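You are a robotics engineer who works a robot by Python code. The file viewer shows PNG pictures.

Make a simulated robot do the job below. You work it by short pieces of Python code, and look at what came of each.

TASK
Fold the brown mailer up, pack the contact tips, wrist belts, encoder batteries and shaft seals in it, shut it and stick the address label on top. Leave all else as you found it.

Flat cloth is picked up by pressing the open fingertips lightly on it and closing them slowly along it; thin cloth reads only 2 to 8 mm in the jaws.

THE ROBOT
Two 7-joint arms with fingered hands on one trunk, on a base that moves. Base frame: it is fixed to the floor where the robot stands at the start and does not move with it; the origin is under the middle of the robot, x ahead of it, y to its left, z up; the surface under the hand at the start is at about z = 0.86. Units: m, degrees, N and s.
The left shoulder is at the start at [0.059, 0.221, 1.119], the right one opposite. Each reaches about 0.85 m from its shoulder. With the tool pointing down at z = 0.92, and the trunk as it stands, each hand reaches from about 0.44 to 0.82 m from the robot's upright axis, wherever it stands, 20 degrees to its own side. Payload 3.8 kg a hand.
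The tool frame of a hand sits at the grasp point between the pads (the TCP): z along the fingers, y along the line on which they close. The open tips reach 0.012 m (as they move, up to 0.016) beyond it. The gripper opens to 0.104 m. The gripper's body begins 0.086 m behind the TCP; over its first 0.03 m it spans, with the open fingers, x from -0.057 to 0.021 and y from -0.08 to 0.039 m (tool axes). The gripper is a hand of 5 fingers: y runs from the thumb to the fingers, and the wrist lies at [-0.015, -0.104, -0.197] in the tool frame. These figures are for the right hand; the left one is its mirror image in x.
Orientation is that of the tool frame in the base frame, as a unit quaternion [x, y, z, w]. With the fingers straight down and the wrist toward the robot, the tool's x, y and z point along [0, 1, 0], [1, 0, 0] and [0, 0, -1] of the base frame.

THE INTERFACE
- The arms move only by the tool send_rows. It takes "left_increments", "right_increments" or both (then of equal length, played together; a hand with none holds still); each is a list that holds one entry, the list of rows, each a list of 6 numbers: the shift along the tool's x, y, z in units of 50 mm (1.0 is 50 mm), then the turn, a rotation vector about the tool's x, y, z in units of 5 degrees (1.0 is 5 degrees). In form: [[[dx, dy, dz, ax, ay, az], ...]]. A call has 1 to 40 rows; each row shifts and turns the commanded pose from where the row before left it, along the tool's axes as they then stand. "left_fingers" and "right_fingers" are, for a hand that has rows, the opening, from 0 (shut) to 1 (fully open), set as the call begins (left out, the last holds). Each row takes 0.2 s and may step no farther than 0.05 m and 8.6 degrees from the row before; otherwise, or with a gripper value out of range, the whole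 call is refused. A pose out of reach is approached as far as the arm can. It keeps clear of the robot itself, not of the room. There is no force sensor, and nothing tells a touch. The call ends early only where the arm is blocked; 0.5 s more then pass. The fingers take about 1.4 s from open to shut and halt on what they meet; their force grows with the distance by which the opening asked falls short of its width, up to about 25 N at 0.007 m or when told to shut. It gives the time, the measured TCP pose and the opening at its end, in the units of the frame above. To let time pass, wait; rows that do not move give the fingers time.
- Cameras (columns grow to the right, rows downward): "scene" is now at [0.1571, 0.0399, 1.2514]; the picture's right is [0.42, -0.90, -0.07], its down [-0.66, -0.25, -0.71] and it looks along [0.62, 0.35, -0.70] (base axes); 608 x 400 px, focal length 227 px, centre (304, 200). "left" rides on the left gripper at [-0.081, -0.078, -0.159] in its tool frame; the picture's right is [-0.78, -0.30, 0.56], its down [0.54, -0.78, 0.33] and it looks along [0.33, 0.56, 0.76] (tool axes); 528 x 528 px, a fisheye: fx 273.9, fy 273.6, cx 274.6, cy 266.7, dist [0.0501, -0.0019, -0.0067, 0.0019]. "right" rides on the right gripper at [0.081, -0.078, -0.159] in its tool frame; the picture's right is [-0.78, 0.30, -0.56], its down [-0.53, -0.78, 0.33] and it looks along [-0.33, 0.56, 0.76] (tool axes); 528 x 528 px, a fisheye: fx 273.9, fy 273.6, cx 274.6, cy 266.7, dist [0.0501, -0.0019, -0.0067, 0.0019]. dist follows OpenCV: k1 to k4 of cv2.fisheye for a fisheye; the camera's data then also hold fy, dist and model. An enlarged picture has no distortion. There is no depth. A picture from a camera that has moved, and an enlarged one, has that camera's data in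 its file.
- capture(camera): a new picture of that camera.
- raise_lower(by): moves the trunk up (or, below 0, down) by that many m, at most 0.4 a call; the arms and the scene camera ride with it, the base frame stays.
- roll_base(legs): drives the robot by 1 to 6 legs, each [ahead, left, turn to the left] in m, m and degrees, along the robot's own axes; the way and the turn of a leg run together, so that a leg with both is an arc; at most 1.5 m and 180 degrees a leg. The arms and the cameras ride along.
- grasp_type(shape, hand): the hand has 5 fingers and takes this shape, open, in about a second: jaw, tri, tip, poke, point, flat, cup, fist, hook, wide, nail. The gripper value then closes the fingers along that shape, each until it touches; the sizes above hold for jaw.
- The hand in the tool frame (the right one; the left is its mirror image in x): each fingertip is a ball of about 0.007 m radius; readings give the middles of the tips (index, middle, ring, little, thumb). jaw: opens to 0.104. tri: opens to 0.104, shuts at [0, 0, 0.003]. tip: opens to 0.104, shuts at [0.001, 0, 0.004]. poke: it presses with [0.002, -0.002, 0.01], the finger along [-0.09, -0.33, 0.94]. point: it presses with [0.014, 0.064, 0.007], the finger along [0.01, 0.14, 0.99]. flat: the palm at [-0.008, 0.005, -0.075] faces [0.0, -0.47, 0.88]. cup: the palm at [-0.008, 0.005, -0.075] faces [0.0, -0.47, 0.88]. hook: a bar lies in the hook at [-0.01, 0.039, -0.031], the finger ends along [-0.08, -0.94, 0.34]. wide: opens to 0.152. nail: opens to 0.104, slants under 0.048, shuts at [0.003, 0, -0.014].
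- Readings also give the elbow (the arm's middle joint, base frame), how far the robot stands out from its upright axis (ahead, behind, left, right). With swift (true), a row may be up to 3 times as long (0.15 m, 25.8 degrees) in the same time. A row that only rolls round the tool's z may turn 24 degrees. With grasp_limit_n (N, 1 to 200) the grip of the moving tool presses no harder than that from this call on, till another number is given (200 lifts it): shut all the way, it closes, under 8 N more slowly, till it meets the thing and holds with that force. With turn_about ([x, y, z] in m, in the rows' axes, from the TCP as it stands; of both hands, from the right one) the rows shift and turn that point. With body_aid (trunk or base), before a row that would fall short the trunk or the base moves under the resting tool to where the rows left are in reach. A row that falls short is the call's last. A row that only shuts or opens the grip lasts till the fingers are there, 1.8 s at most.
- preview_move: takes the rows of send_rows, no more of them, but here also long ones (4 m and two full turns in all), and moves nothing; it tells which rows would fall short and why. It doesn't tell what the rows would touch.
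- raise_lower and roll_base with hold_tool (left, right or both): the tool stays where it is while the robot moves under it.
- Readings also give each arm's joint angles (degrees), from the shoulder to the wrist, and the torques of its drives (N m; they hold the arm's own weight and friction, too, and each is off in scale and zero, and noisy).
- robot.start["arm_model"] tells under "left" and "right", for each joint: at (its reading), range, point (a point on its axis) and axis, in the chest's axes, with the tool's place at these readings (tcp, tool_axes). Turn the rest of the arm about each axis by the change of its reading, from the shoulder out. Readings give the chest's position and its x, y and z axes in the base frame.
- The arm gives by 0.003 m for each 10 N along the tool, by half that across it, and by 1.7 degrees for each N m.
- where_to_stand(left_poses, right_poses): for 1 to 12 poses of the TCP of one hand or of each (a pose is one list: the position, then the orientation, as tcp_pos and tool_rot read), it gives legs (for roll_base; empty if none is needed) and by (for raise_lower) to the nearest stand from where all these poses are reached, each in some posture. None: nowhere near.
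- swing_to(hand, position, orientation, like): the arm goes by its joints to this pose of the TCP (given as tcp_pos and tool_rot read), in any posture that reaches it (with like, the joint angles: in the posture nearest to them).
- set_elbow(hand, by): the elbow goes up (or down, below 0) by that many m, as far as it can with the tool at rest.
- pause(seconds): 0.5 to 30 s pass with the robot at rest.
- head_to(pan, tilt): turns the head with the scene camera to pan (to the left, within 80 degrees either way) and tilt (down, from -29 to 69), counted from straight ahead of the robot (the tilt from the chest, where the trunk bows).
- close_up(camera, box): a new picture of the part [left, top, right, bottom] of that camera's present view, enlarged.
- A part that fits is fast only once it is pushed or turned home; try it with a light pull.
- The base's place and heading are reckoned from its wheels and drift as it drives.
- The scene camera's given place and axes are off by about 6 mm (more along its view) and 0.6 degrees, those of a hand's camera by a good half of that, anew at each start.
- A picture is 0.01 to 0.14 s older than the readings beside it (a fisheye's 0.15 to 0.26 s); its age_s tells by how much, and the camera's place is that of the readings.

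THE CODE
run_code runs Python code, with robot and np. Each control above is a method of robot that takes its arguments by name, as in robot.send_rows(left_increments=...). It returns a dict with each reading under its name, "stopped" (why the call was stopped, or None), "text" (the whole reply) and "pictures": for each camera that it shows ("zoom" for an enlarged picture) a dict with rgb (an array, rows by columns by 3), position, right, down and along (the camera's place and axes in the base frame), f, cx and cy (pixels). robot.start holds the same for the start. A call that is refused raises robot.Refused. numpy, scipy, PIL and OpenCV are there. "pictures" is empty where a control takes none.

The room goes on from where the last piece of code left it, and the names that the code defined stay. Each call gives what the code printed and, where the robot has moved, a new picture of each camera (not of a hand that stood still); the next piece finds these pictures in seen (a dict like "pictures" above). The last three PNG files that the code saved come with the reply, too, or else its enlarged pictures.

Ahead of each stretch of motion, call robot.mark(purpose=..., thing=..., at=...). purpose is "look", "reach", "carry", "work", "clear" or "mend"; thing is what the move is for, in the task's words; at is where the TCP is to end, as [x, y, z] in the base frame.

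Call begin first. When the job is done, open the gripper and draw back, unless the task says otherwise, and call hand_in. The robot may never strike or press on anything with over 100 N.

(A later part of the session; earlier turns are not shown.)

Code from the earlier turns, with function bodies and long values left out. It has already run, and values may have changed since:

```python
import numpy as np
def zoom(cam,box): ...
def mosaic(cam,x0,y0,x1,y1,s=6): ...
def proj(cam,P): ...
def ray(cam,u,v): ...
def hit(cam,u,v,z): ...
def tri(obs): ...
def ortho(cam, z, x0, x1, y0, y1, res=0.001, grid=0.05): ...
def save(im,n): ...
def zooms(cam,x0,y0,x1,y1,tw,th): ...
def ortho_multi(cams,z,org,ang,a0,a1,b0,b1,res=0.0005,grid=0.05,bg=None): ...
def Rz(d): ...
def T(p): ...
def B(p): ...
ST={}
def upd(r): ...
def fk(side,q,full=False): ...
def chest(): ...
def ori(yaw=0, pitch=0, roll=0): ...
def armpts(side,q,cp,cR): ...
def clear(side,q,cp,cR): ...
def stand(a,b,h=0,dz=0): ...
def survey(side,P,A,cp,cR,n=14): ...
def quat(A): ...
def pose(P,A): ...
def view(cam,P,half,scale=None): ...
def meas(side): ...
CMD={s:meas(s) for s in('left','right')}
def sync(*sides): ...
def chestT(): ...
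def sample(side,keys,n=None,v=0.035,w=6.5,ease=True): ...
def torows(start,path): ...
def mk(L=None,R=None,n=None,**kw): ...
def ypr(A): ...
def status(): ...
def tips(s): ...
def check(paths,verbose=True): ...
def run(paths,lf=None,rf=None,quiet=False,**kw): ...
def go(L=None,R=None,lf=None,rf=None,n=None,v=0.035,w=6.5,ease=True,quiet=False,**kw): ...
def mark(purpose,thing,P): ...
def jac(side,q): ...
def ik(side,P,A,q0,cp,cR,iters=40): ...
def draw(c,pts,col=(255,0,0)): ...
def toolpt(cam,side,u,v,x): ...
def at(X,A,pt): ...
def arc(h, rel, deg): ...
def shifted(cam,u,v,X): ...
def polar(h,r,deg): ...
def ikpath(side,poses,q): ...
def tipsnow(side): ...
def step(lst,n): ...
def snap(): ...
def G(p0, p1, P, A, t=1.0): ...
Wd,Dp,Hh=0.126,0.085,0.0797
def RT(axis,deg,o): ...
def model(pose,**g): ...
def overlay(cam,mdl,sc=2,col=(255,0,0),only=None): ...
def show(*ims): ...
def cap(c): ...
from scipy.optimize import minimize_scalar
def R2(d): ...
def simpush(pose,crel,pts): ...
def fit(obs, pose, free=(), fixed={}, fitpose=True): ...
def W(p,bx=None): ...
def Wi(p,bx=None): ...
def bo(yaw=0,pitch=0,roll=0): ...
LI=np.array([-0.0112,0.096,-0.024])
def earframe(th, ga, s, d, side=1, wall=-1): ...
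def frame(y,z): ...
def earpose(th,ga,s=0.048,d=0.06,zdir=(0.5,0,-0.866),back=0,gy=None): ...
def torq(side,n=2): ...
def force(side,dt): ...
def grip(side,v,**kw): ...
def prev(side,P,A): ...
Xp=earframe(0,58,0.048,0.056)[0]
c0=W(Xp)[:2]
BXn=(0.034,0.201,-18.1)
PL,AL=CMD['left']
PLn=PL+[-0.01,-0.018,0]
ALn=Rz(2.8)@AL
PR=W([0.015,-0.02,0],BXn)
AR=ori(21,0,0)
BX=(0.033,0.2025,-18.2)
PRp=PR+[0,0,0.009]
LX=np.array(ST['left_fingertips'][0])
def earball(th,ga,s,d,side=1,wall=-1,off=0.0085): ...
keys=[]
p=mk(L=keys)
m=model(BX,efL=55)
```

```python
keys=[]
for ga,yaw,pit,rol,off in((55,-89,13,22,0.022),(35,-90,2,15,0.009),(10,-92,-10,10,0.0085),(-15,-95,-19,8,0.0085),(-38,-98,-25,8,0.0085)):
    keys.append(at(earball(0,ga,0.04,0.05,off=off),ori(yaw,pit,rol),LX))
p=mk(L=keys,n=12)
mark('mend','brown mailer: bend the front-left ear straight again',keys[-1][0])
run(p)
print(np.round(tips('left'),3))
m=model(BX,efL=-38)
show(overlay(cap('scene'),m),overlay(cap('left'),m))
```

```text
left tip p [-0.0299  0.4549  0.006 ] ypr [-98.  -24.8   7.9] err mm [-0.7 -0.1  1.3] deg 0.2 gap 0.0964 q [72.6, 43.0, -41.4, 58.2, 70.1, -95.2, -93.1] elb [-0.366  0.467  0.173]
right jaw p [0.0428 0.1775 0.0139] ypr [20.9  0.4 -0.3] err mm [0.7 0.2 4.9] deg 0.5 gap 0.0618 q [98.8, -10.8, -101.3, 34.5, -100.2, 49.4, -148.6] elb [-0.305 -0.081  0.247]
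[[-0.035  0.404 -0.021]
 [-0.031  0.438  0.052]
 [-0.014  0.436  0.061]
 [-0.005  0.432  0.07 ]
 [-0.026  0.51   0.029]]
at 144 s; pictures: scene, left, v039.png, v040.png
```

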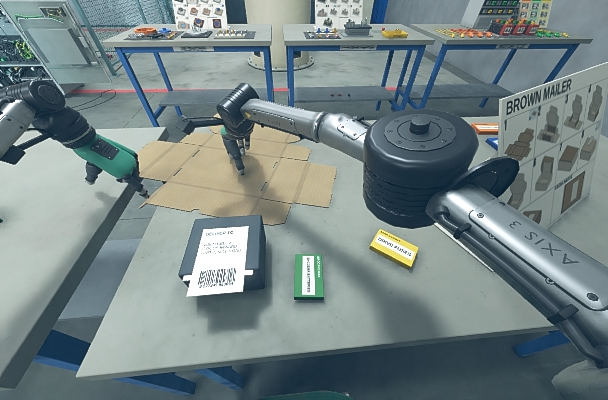

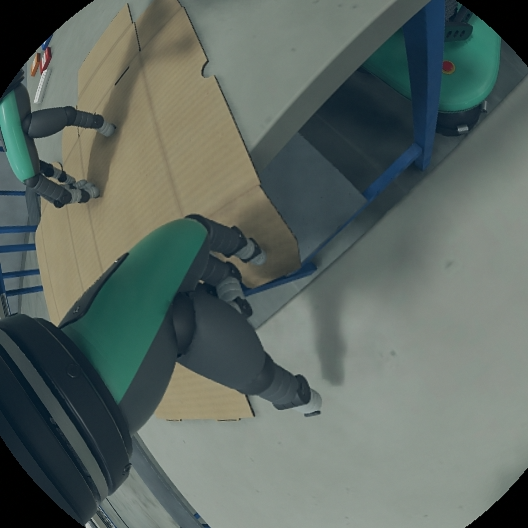

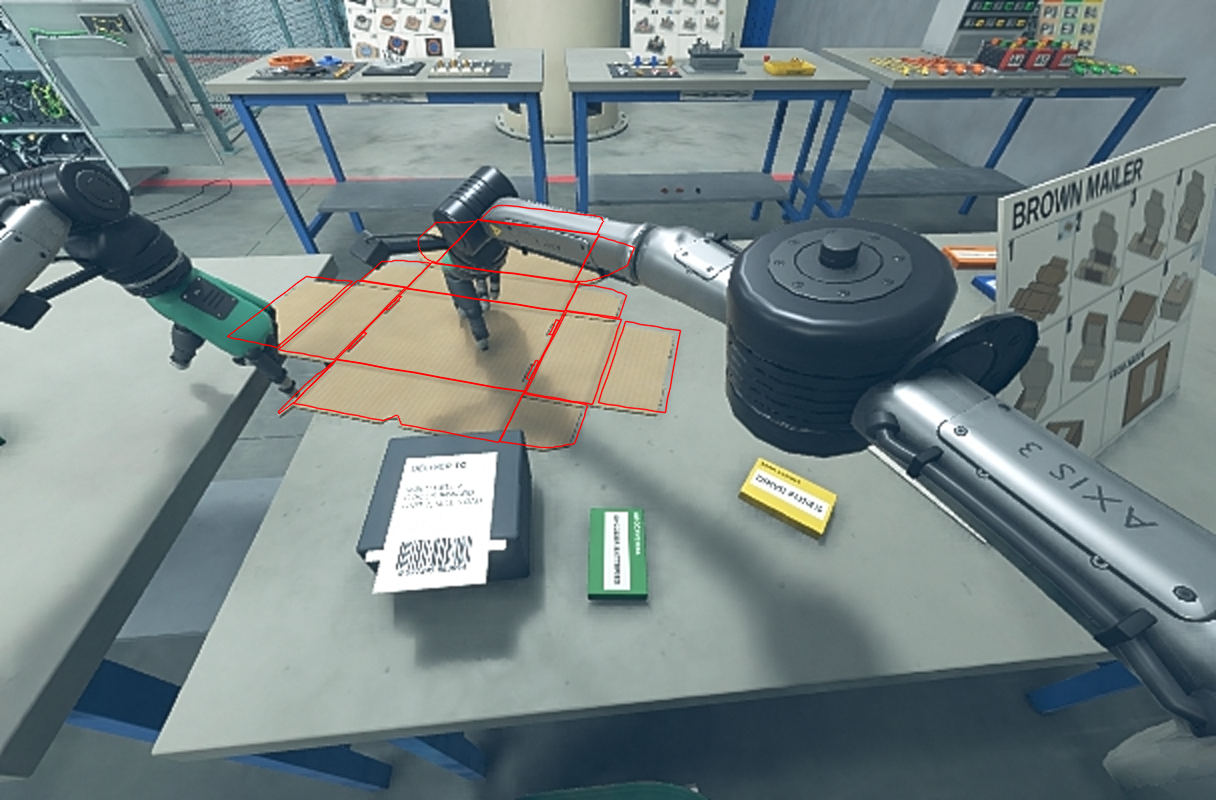

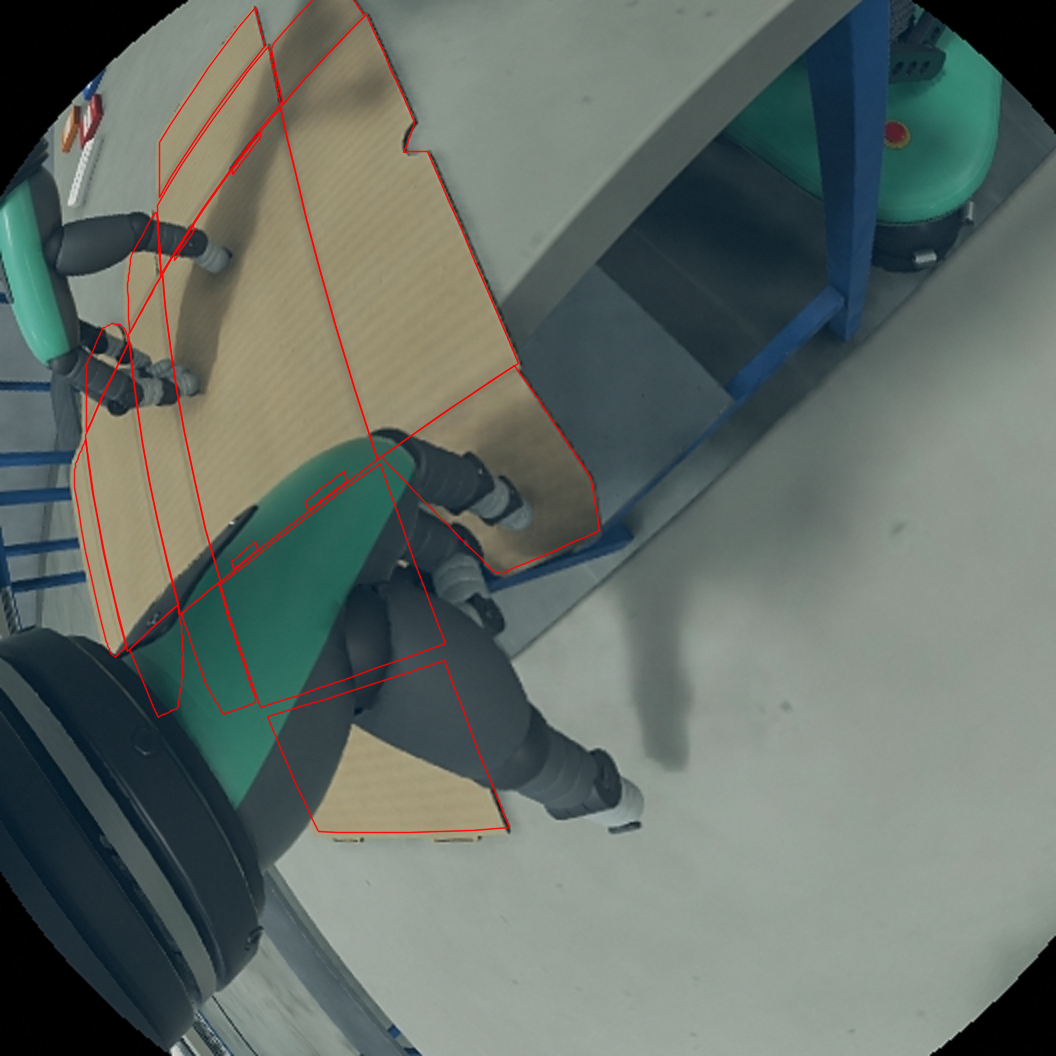

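```python
Ah=bo(0,0,-8)
hov=at(W([-0.195,0.121,0.062]),Ah,LI)
k1=at([-0.045,0.405,0.025],ori(-85,-18,5),LX)
p=mk(L=[k1,hov],w=7.5); check(p)
mark('reach','brown mailer: front wall',hov[0])
run(p,quiet=True)
upd(robot.grasp_type(shape='flat',hand='left')); upd(robot.pause(seconds=0.6)); status()
print(np.round(ST['left_fingertips'],3))
m=model(BX,efL=-3)
show(overlay(cap('scene'),m),overlay(cap('left'),m))
```

```text
left rows 13 board,zmin,err,aerr [0.628 0.057 0.    0.018] q end [-13.  65.  31. 120.  80. -69.   1.]
arm-arm 0.144
['every row is in reach', 'left fingertips at the last pose, as now bent (base frame): [[0.358, 0.512, 0.893], [0.307, 0.523, 0.943], [0.302, 0.541, 0.949], [0.3, 0.553, 0.954], [0.252, 0.504, 0.896]]']
left flat p [-0.205   0.4159  0.0377] ypr [-18.1  -0.1  -8.2] err mm [-1.8  0.2  1. ] deg 0.2 gap 0.0001 q [26.0, 113.2, -34.0, 120.8, 115.1, -28.6, -6.0] elb [-0.582  0.556  0.364]
right jaw p [0.0428 0.1778 0.0136] ypr [20.8  0.2  0.1] err mm [0.8 0.5 4.6] deg 0.3 gap 0.0574 q [97.3, -11.0, -98.0, 33.5, -103.0, 50.3, -149.6] elb [-0.306 -0.079  0.243]
[[-0.011  0.093 -0.02 ]
 [ 0.01   0.106 -0.019]
 [ 0.032  0.096 -0.021]
 [ 0.055  0.077 -0.037]
 [-0.042  0.056 -0.047]]
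at 151 s; pictures: scene, right, left, v041.png, v042.png
```

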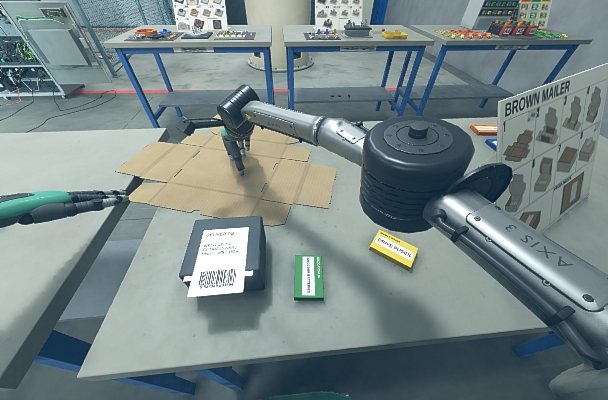

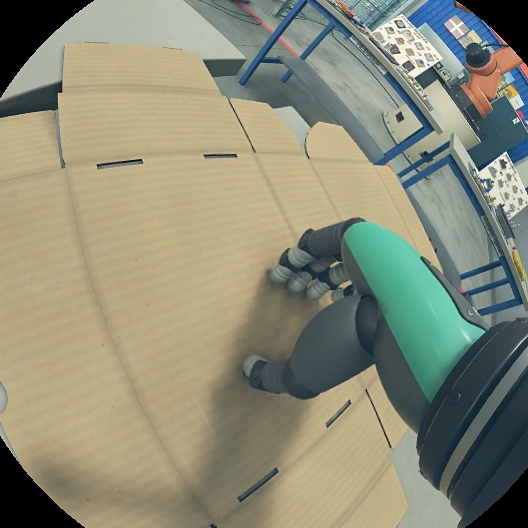

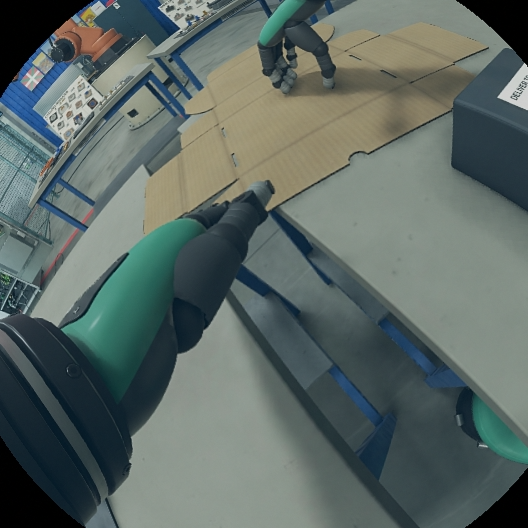

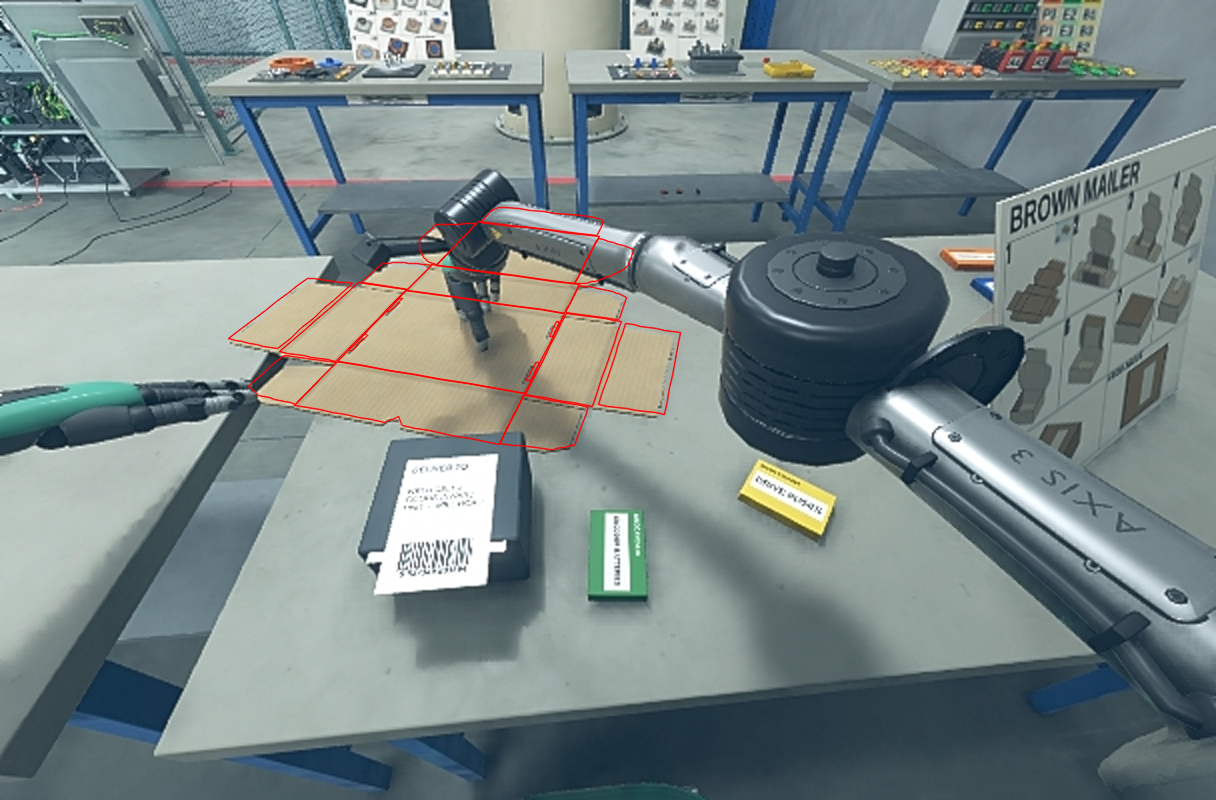

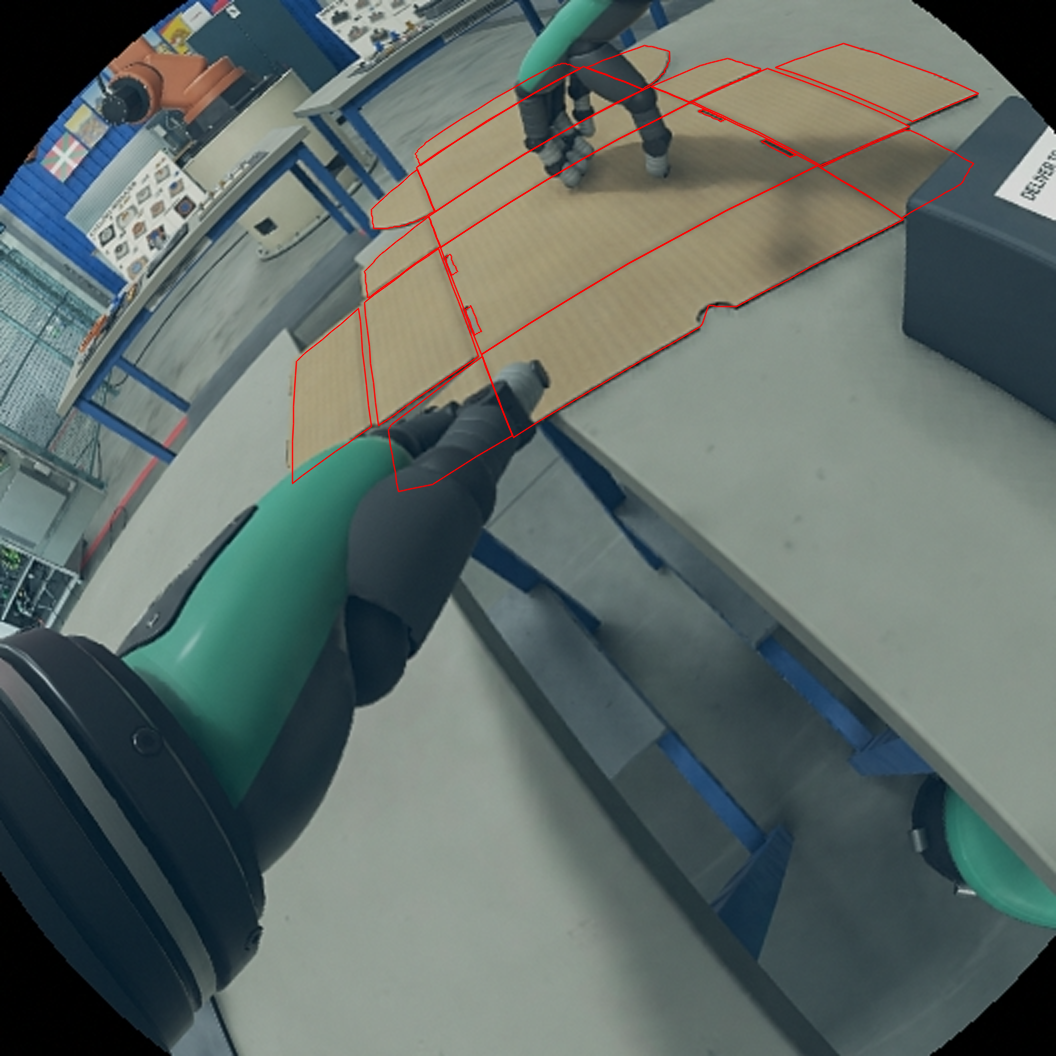

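```python
LI=np.array([-0.011,0.095,-0.022]); LM=np.array([0.0105,0.107,-0.0195])
A1=ori(-9,0,-4)
keys=[at([-0.122,0.368,0.02],ori(-11,0,-5),LI),at([-0.108,0.365,-0.012],A1,LI),at([-0.088,0.364,-0.015],A1,LI),at([-0.071,0.363,-0.013],A1,LI),at([-0.070,0.363,0.0],ori(-11,3,-3),LI),at([-0.070,0.361,0.012],ori(-14,7,-1),LI)]
for P,A in keys: print(np.round(P+np.array(ST['left_fingertips'])@A.T,3).tolist())
p=mk(L=keys,n=11); check(p)
mark('work','brown mailer: get under the front wall and lift it',keys[-1][0])
p['right']=sample('right',[(PR+[0,0,0.007],AR)],n=11)
run(p)
print(np.round(tips('left'),3))
m=model(BX,efL=-3,f=15)
show(overlay(cap('scene'),m),overlay(cap('left'),m))
```

```text
[[-0.124, 0.368, 0.018], [-0.107, 0.387, 0.015], [-0.113, 0.41, 0.015], [-0.127, 0.437, 0.029], [-0.166, 0.347, 0.047]]
[[-0.11, 0.365, -0.014], [-0.094, 0.384, -0.016], [-0.1, 0.407, -0.016], [-0.115, 0.434, -0.002], [-0.151, 0.342, 0.015]]
[[-0.09, 0.364, -0.017], [-0.074, 0.383, -0.019], [-0.08, 0.406, -0.019], [-0.095, 0.433, -0.005], [-0.131, 0.341, 0.012]]
[[-0.073, 0.363, -0.015], [-0.057, 0.382, -0.017], [-0.063, 0.405, -0.017], [-0.078, 0.432, -0.003], [-0.114, 0.34, 0.014]]
[[-0.072, 0.363, -0.002], [-0.055, 0.382, -0.004], [-0.061, 0.405, -0.003], [-0.076, 0.432, 0.01], [-0.115, 0.341, 0.024]]
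[[-0.072, 0.361, 0.01], [-0.054, 0.379, 0.01], [-0.058, 0.402, 0.011], [-0.073, 0.43, 0.023], [-0.118, 0.341, 0.032]]
left rows 11 board,zmin,err,aerr [ 0.579 -0.003  0.     0.026] q end [ -1. 102. -13. 121.  59. -24.  41.]
arm-arm 0.157
['every row is in reach', 'left fingertips at the last pose, as now bent (base frame): [[0.454, 0.51, 0.871], [0.464, 0.534, 0.871], [0.45, 0.553, 0.871], [0.425, 0.573, 0.883], [0.419, 0.474, 0.894]]']
left flat p [-0.1595  0.3944 -0.0207] ypr [-13.7   6.5  -1.3] err mm [-3.1  1.2  0.9] deg 0.6 gap 0.0001 q [-2.0, 105.1, -13.2, 120.9, 58.6, -21.5, 43.8] elb [-0.536  0.563  0.322]
right jaw p [0.0429 0.1786 0.0147] ypr [20.8  0.4  0. ] err mm [0.8 1.2 7.7] deg 0.4 gap 0.0577 q [97.4, -11.1, -97.9, 33.4, -103.0, 50.3, -149.7] elb [-0.305 -0.078  0.242]
[[-0.074  0.363  0.01 ]
 [-0.058  0.383  0.009]
 [-0.061  0.404  0.009]
 [-0.076  0.431  0.023]
 [-0.12   0.344  0.033]]
at 154 s; pictures: scene, left, v043.png, v044.png
```

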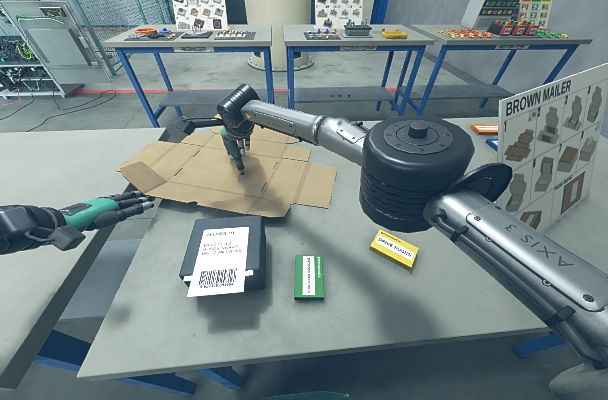

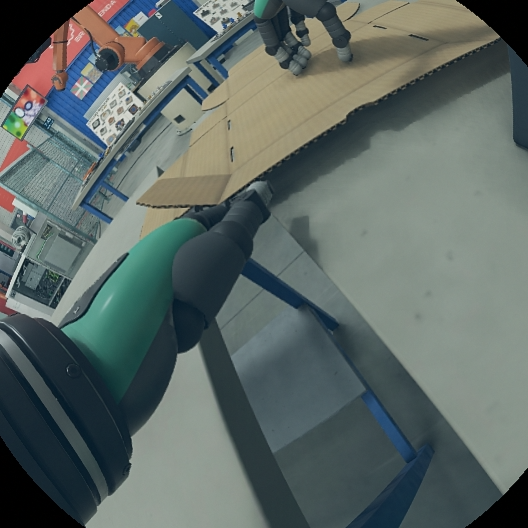

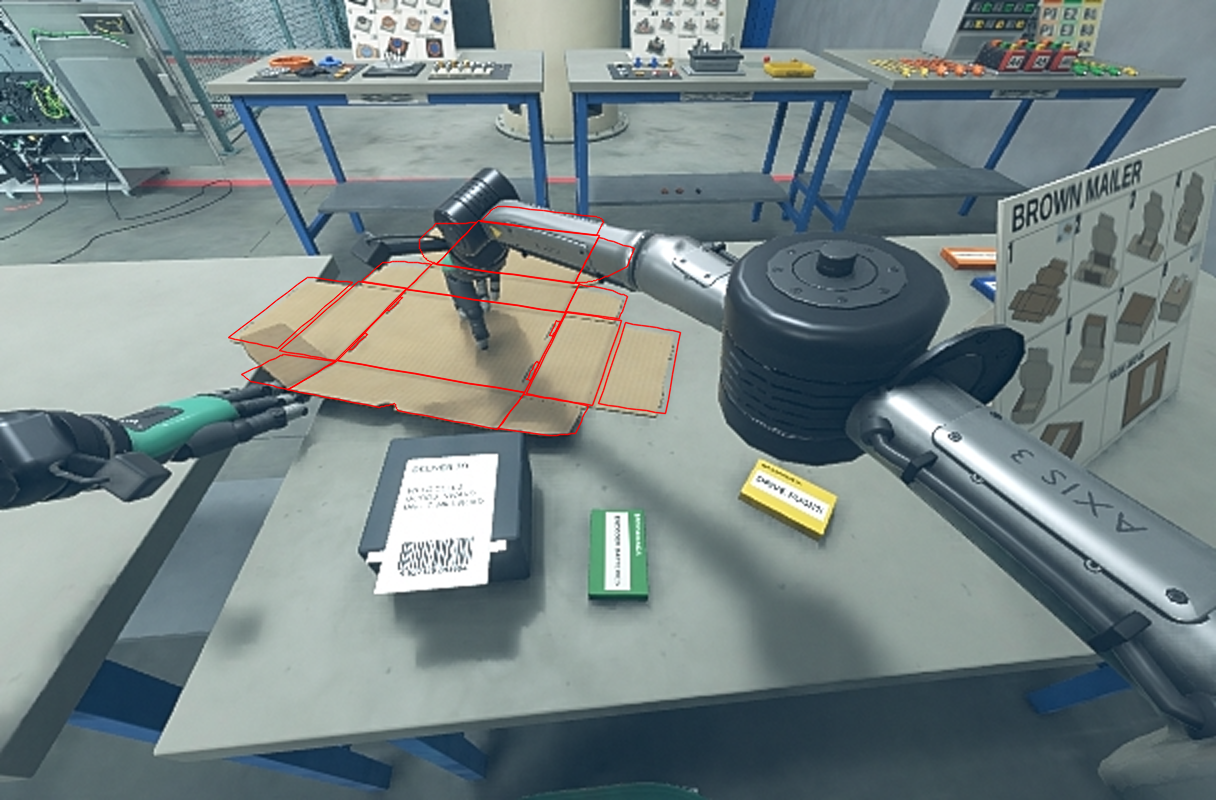

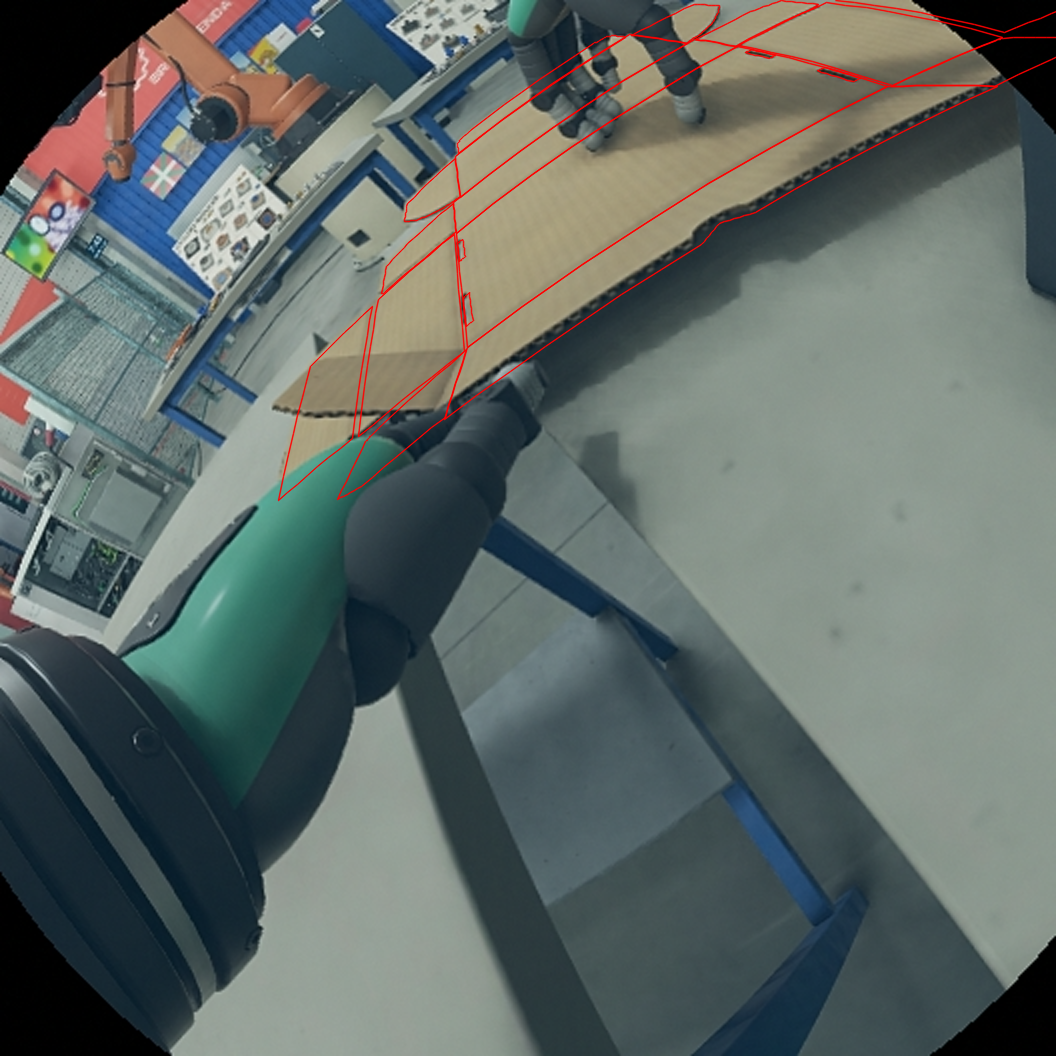

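```python
keys=[at(W([-0.143,0.10,0.012]),ori(-19,9,0),LM),at(W([-0.143,0.04,0.012]),ori(-26,9,0),LM),at(W([-0.142,-0.024,0.012]),ori(-31,8,0),LM)]
p=mk(L=keys,n=10); check(p)
P,A=keys[-1]; print('cam',P+A@[-0.081,-0.078,-0.159],'wrist',P+A@[0.015,-0.104,-0.197])
mark('work','brown mailer: slide under the front wall to its middle',keys[-1][0])
run(p)
print(np.round([Wi(x) for x in tips('left')],3))
m=model(BX,efL=0,f=18)
show(overlay(cap('scene'),m),overlay(cap('right'),m))
```

```text
left rows 10 board,zmin,err,aerr [0.512 0.009 0.    0.013] q end [-29. 103.  15. 133.  46. -27.  47.]
arm-arm 0.124
['every row is in reach', 'left fingertips at the last pose, as now bent (base frame): [[0.456, 0.35, 0.871], [0.472, 0.37, 0.873], [0.464, 0.392, 0.872], [0.446, 0.418, 0.885], [0.411, 0.326, 0.893]]']
cam [-0.3302  0.25    0.1244] wrist [-0.3074  0.3482  0.1584]
left flat p [-0.2057  0.2694 -0.0231] ypr [-30.8   7.6   0. ] err mm [-2.4  1.2 -0.9] deg 0.4 gap 0.0001 q [-25.5, 102.5, 12.2, 134.1, 46.8, -27.2, 46.0] elb [-0.514  0.564  0.296]
right jaw p [0.0429 0.1755 0.0149] ypr [20.7  0.3 -0.2] err mm [ 0.9 -1.8  7.9] deg 0.5 gap 0.0604 q [97.9, -10.7, -97.9, 34.1, -103.2, 50.6, -149.4] elb [-0.306 -0.08   0.242]
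[[-0.163 -0.041  0.01 ]
 [-0.146 -0.023  0.011]
 [-0.151  0.     0.01 ]
 [-0.166  0.027  0.023]
 [-0.208 -0.062  0.031]]
at 157 s; pictures: scene, left, v045.png, v046.png
```

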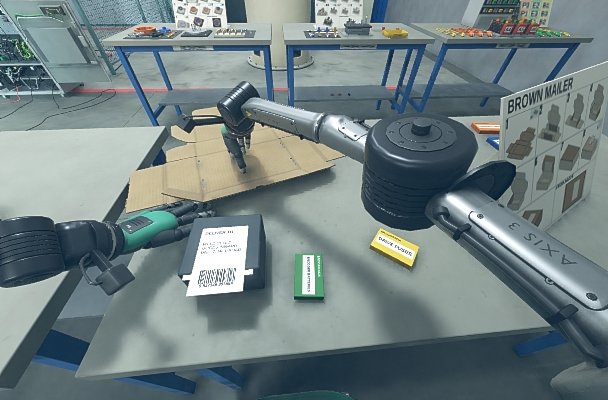

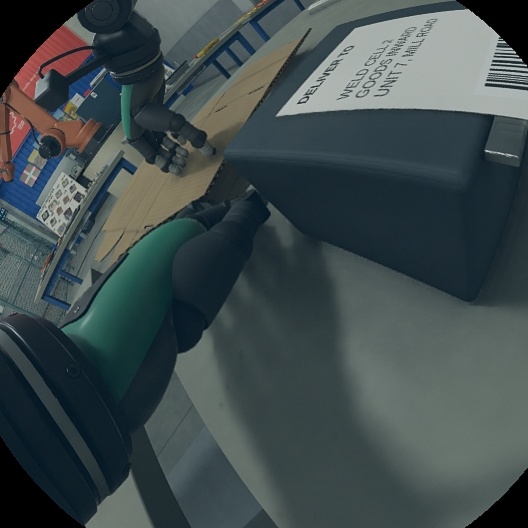

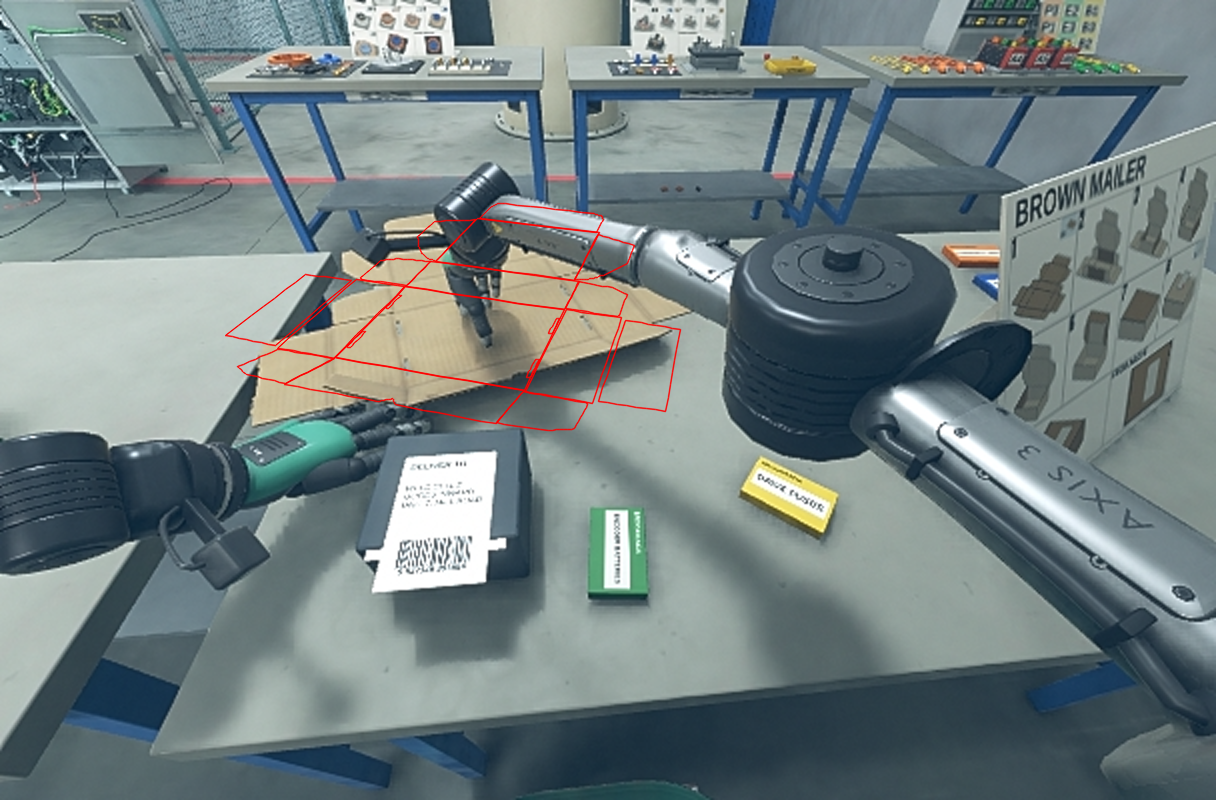

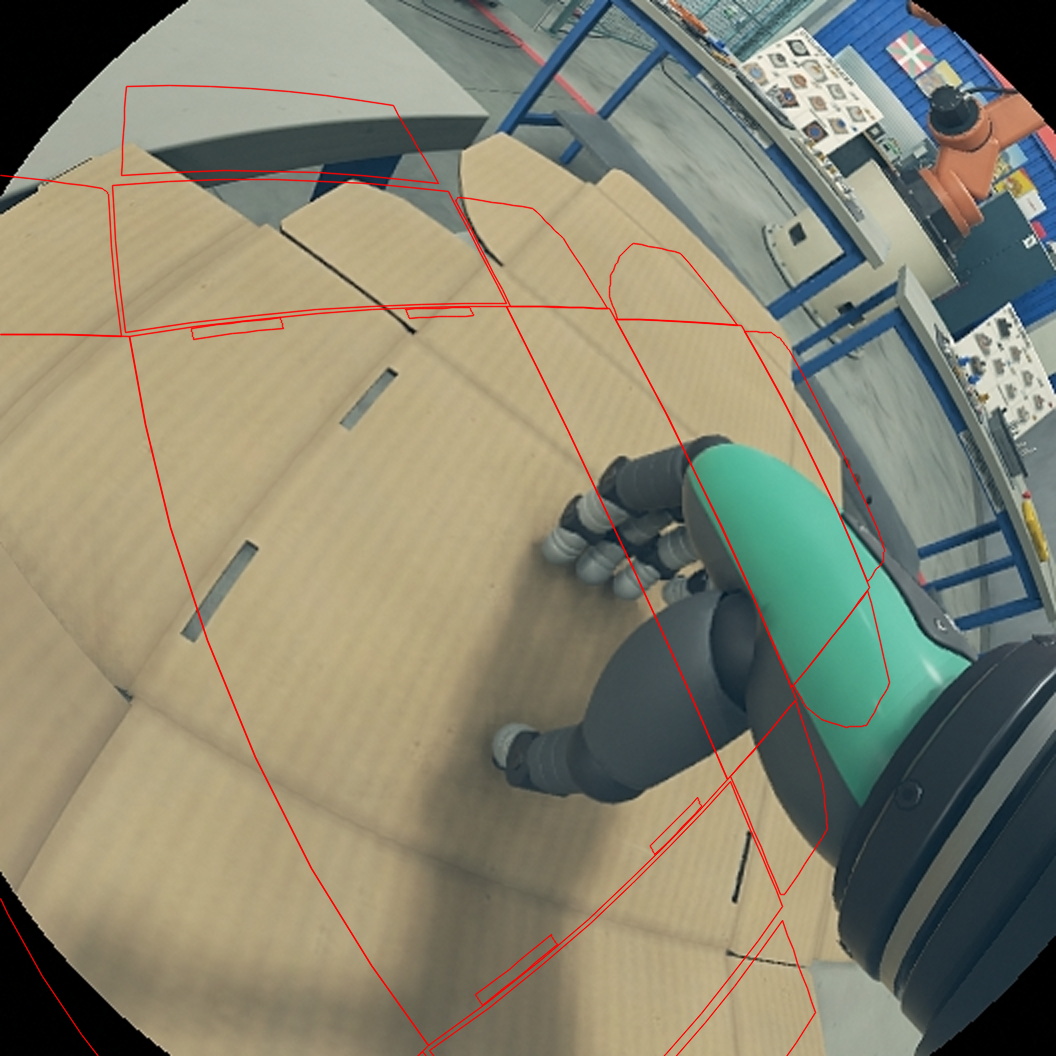

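```python
cr=cap('right'); cs=cap('scene'); cl=cap('left')
obs=[(cr,'base',1,131/2,700/2),(cr,'base',2,415/2,332/2),(cr,'base',0,728/2,954/2),(cr,'slotL0',0,193/2,642/2),(cr,'slotL0',1,257/2,547/2),(cr,'slotL1',0,349/2,430/2),(cr,'slotL1',1,398/2,372/2)]
print(fit(obs,(0.03,0.2,18)))
```

```text
pose [ 0.0508  0.1534 17.9452] {} res mm [1.3 1.9 2.7 0.3 0.7 0.2 1. ]
((np.float64(0.05079952658286653), np.float64(0.15339617144877776), np.float64(17.945208783664704)), {})
at 157 s; pictures: none, as the robot has not moved
```

```python
BX=(0.0508,0.1534,17.9)
print(np.round([Wi(x) for x in tips('left')],3)); print(np.round([Wi(x) for x in tips('right')],3))
m=model(BX,efL=5,f=14)
z1=zoom('scene',[100,140,280,250]); z2=zoom('left',[80,20,340,280])
show(overlay(cs,m),overlay(z1,m,sc=1),overlay(z2,m,sc=1))
```

```text
[[-0.158  0.115  0.01 ]
 [-0.134  0.12   0.011]
 [-0.124  0.141  0.01 ]
 [-0.12   0.172  0.023]
 [-0.206  0.125  0.031]]
[[ 0.036  0.032  0.01 ]
 [ 0.038  0.014  0.013]
 [ 0.039 -0.001  0.015]
 [ 0.041 -0.018  0.028]
 [-0.039  0.017  0.012]]
at 157 s; pictures: v047.png, v048.png, v049.png
```

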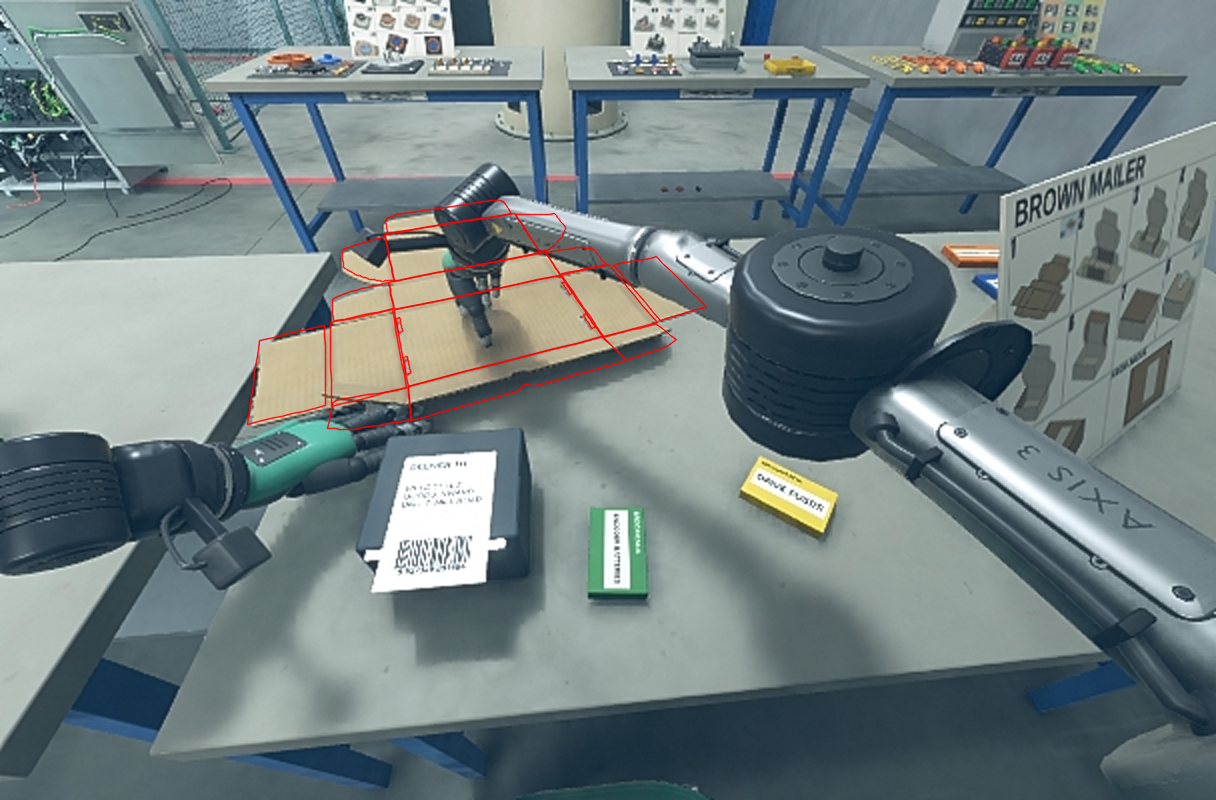

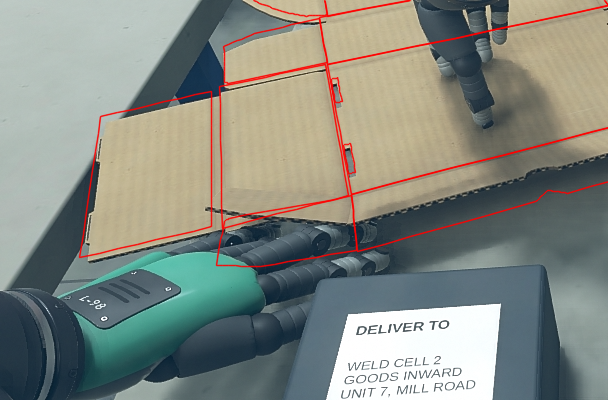

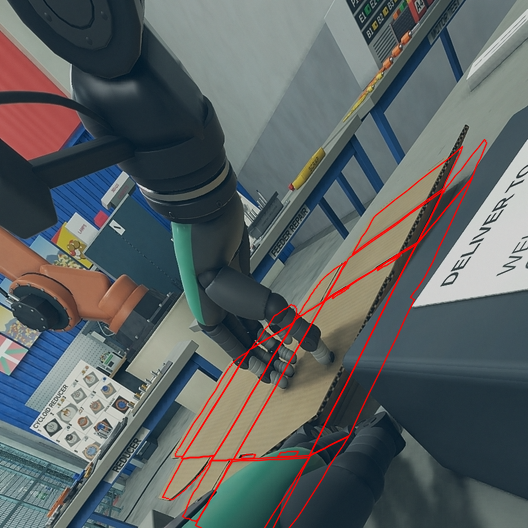

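```python
Hh_w=np.array([0.046,0.168]); Hrel=Wi([0.046,0.168,0])[:2]; print(Hrel)
def wallth(F,psi,r=0.0085):
    q=R2(-psi)@(F[:2]-Hh_w)+Hrel; u=-(q[0]+Dp); z=F[2]-0.0015; rho=np.hypot(u,z)
    th=np.degrees(np.arctan2(z,u)+np.arcsin(min(r/rho,1))); return th,np.sqrt(max(rho**2-r*r,1e-8)),q[1]
def simwall(pts,mu,M0,psi=17.9,My=0.5):
    out=[]; F=np.array(pts[0]); th,s,y=wallth(F,psi); rest=0
    for tgt in pts[1:]:
        d=(np.array(tgt)-F)/15
        for i in range(15):
            F=F+d; M=min(np.radians(th-rest)*My/np.radians(33),My); N=max(M,0)/s
            def E(dp):
                t2,s2,y2=wallth(F,psi+dp); return M*np.radians(t2-th)+M0*abs(np.radians(dp))+mu*N*np.hypot(s2-s,y2-y)
            dp=minimize_scalar(E,bounds=(-3,3),method='bounded',options={'xatol':1e-4}).x
            psi+=dp; th,s,y=wallth(F,psi); rest=max(rest,th-33)
        out.append((round(psi),round(th),round(s*1000),round(y*1000)))
    return out
F0=tips('left')[1]; print(F0)
u=np.array([np.cos(np.radians(-20)),np.sin(np.radians(-20)),0])
for path in ([(0,0),(0.002,0.02),(0.015,0.035),(0.035,0.045),(0.055,0.05)],[(0,0),(0.015,0.012),(0.03,0.025),(0.045,0.04),(0.06,0.052)]):
    pts=[F0+u*a+[0,0,z] for a,z in path]
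    print(path)
    for mu in(0.3,0.5,0.7):
        for M0 in(0.15,0.3,0.6): print(mu,M0,simwall(pts,mu,M0))
```

```text
[-0.0001  0.0154]
[-0.1133  0.226   0.0114]
[(0, 0), (0.002, 0.02), (0.015, 0.035), (0.035, 0.045), (0.055, 0.05)]
0.3 0.15 [(17, 39, 57, 115), (11, 51, 64, 96), (7, 65, 65, 76), (5, 80, 62, 64)]
0.3 0.3 [(18, 41, 55, 118), (17, 57, 59, 107), (14, 72, 61, 90), (13, 87, 60, 77)]
0.3 0.6 [(18, 41, 55, 118), (18, 59, 58, 110), (18, 77, 58, 98), (18, 93, 60, 86)]
0.5 0.15 [(18, 41, 55, 118), (18, 59, 58, 110), (15, 74, 60, 93), (14, 89, 60, 80)]
0.5 0.3 [(18, 41, 55, 118), (18, 59, 58, 110), (18, 77, 58, 98), (18, 93, 60, 86)]
0.5 0.6 [(18, 41, 55, 118), (18, 59, 58, 110), (18, 77, 58, 98), (18, 93, 60, 86)]
0.7 0.15 [(18, 41, 55, 119), (19, 60, 57, 112), (19, 79, 58, 100), (19, 94, 59, 87)]
0.7 0.3 [(18, 41, 55, 119), (18, 59, 57, 111), (18, 77, 58, 98), (18, 93, 60, 86)]
0.7 0.6 [(18, 41, 55, 118), (18, 59, 58, 110), (18, 77, 58, 98), (18, 93, 60, 86)]
[(0, 0), (0.015, 0.012), (0.03, 0.025), (0.045, 0.04), (0.06, 0.052)]
0.3 0.15 [(15, 38, 47, 104), (9, 53, 50, 83), (5, 70, 56, 69), (4, 84, 63, 59)]
0.3 0.3 [(17, 41, 44, 108), (14, 59, 46, 93), (11, 75, 54, 80), (11, 89, 62, 72)]
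0.3 0.6 [(18, 42, 42, 110), (18, 66, 42, 101), (18, 84, 51, 92), (18, 96, 61, 83)]
0.5 0.15 [(17, 41, 43, 108), (17, 63, 43, 99), (13, 78, 53, 83), (11, 89, 62, 72)]
0.5 0.3 [(18, 42, 42, 110), (18, 65, 42, 101), (17, 83, 51, 90), (17, 95, 61, 81)]
0.5 0.6 [(18, 42, 42, 110), (18, 66, 42, 101), (18, 84, 51, 92), (18, 96, 61, 83)]
0.7 0.15 [(18, 42, 42, 110), (18, 65, 42, 101), (17, 84, 51, 91), (16, 95, 61, 80)]
0.7 0.3 [(18, 42, 42, 110), (18, 66, 42, 101), (18, 84, 51, 92), (18, 96, 61, 83)]
0.7 0.6 [(18, 42, 42, 110), (18, 66, 42, 101), (18, 84, 51, 92), (18, 96, 61, 83)]
at 157 s; pictures: none, as the robot has not moved
```

```python
Fc=CMD['left'][0]+CMD['left'][1]@LM; print(Fc)
keys=[at(Fc+u*0.002+[0,0,0.02],ori(-30,5,-2),LM),at(Fc+u*0.015+[0,0,0.034],ori(-23,0,-4),LM),at(Fc+u*0.035+[0,0,0.044],ori(-12,-2,-5),LM)]
p=mk(L=keys,n=9); check(p)
mark('work','brown mailer: raise the front wall',keys[-1][0])
run(p)
print(np.round([Wi(x) for x in tips('left')],3)); print(np.round([Wi(x) for x in tips('right')],3))
m=model(BX,f=75)
show(overlay(cap('scene'),m),overlay(cap('right'),m))
```

```text
[-0.1094  0.2241  0.012 ]
left rows 9 board,zmin,err,aerr [0.416 0.024 0.    0.005] q end [-27. 125.  29. 132.  68. -39.  71.]
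arm-arm 0.06
['every row is in reach', 'left fingertips at the last pose, as now bent (base frame): [[0.498, 0.347, 0.921], [0.509, 0.371, 0.919], [0.492, 0.39, 0.917], [0.469, 0.41, 0.931], [0.468, 0.313, 0.951]]']
left flat p [-0.1872  0.222   0.0396] ypr [-12.   -2.4  -5.1] err mm [-2.9 -0.9 -1.6] deg 0.5 gap 0.0001 q [-26.7, 125.1, 29.0, 132.1, 68.4, -39.7, 71.4] elb [-0.454  0.513  0.384]
right jaw p [0.0436 0.176  0.0141] ypr [20.8  0.3 -0.1] err mm [ 1.6 -1.4  7.1] deg 0.4 gap 0.06 q [97.8, -10.9, -97.9, 33.8, -103.1, 50.5, -149.5] elb [-0.304 -0.079  0.245]
[[-0.128  0.083  0.058]
 [-0.104  0.094  0.057]
 [-0.103  0.119  0.058]
 [-0.109  0.149  0.068]
 [-0.173  0.078  0.088]]
[[ 0.038  0.032  0.01 ]
 [ 0.04   0.016  0.011]
 [ 0.04  -0.001  0.014]
 [ 0.042 -0.018  0.027]
 [-0.038  0.018  0.012]]
at 160 s; pictures: scene, left, v050.png, v051.png
```

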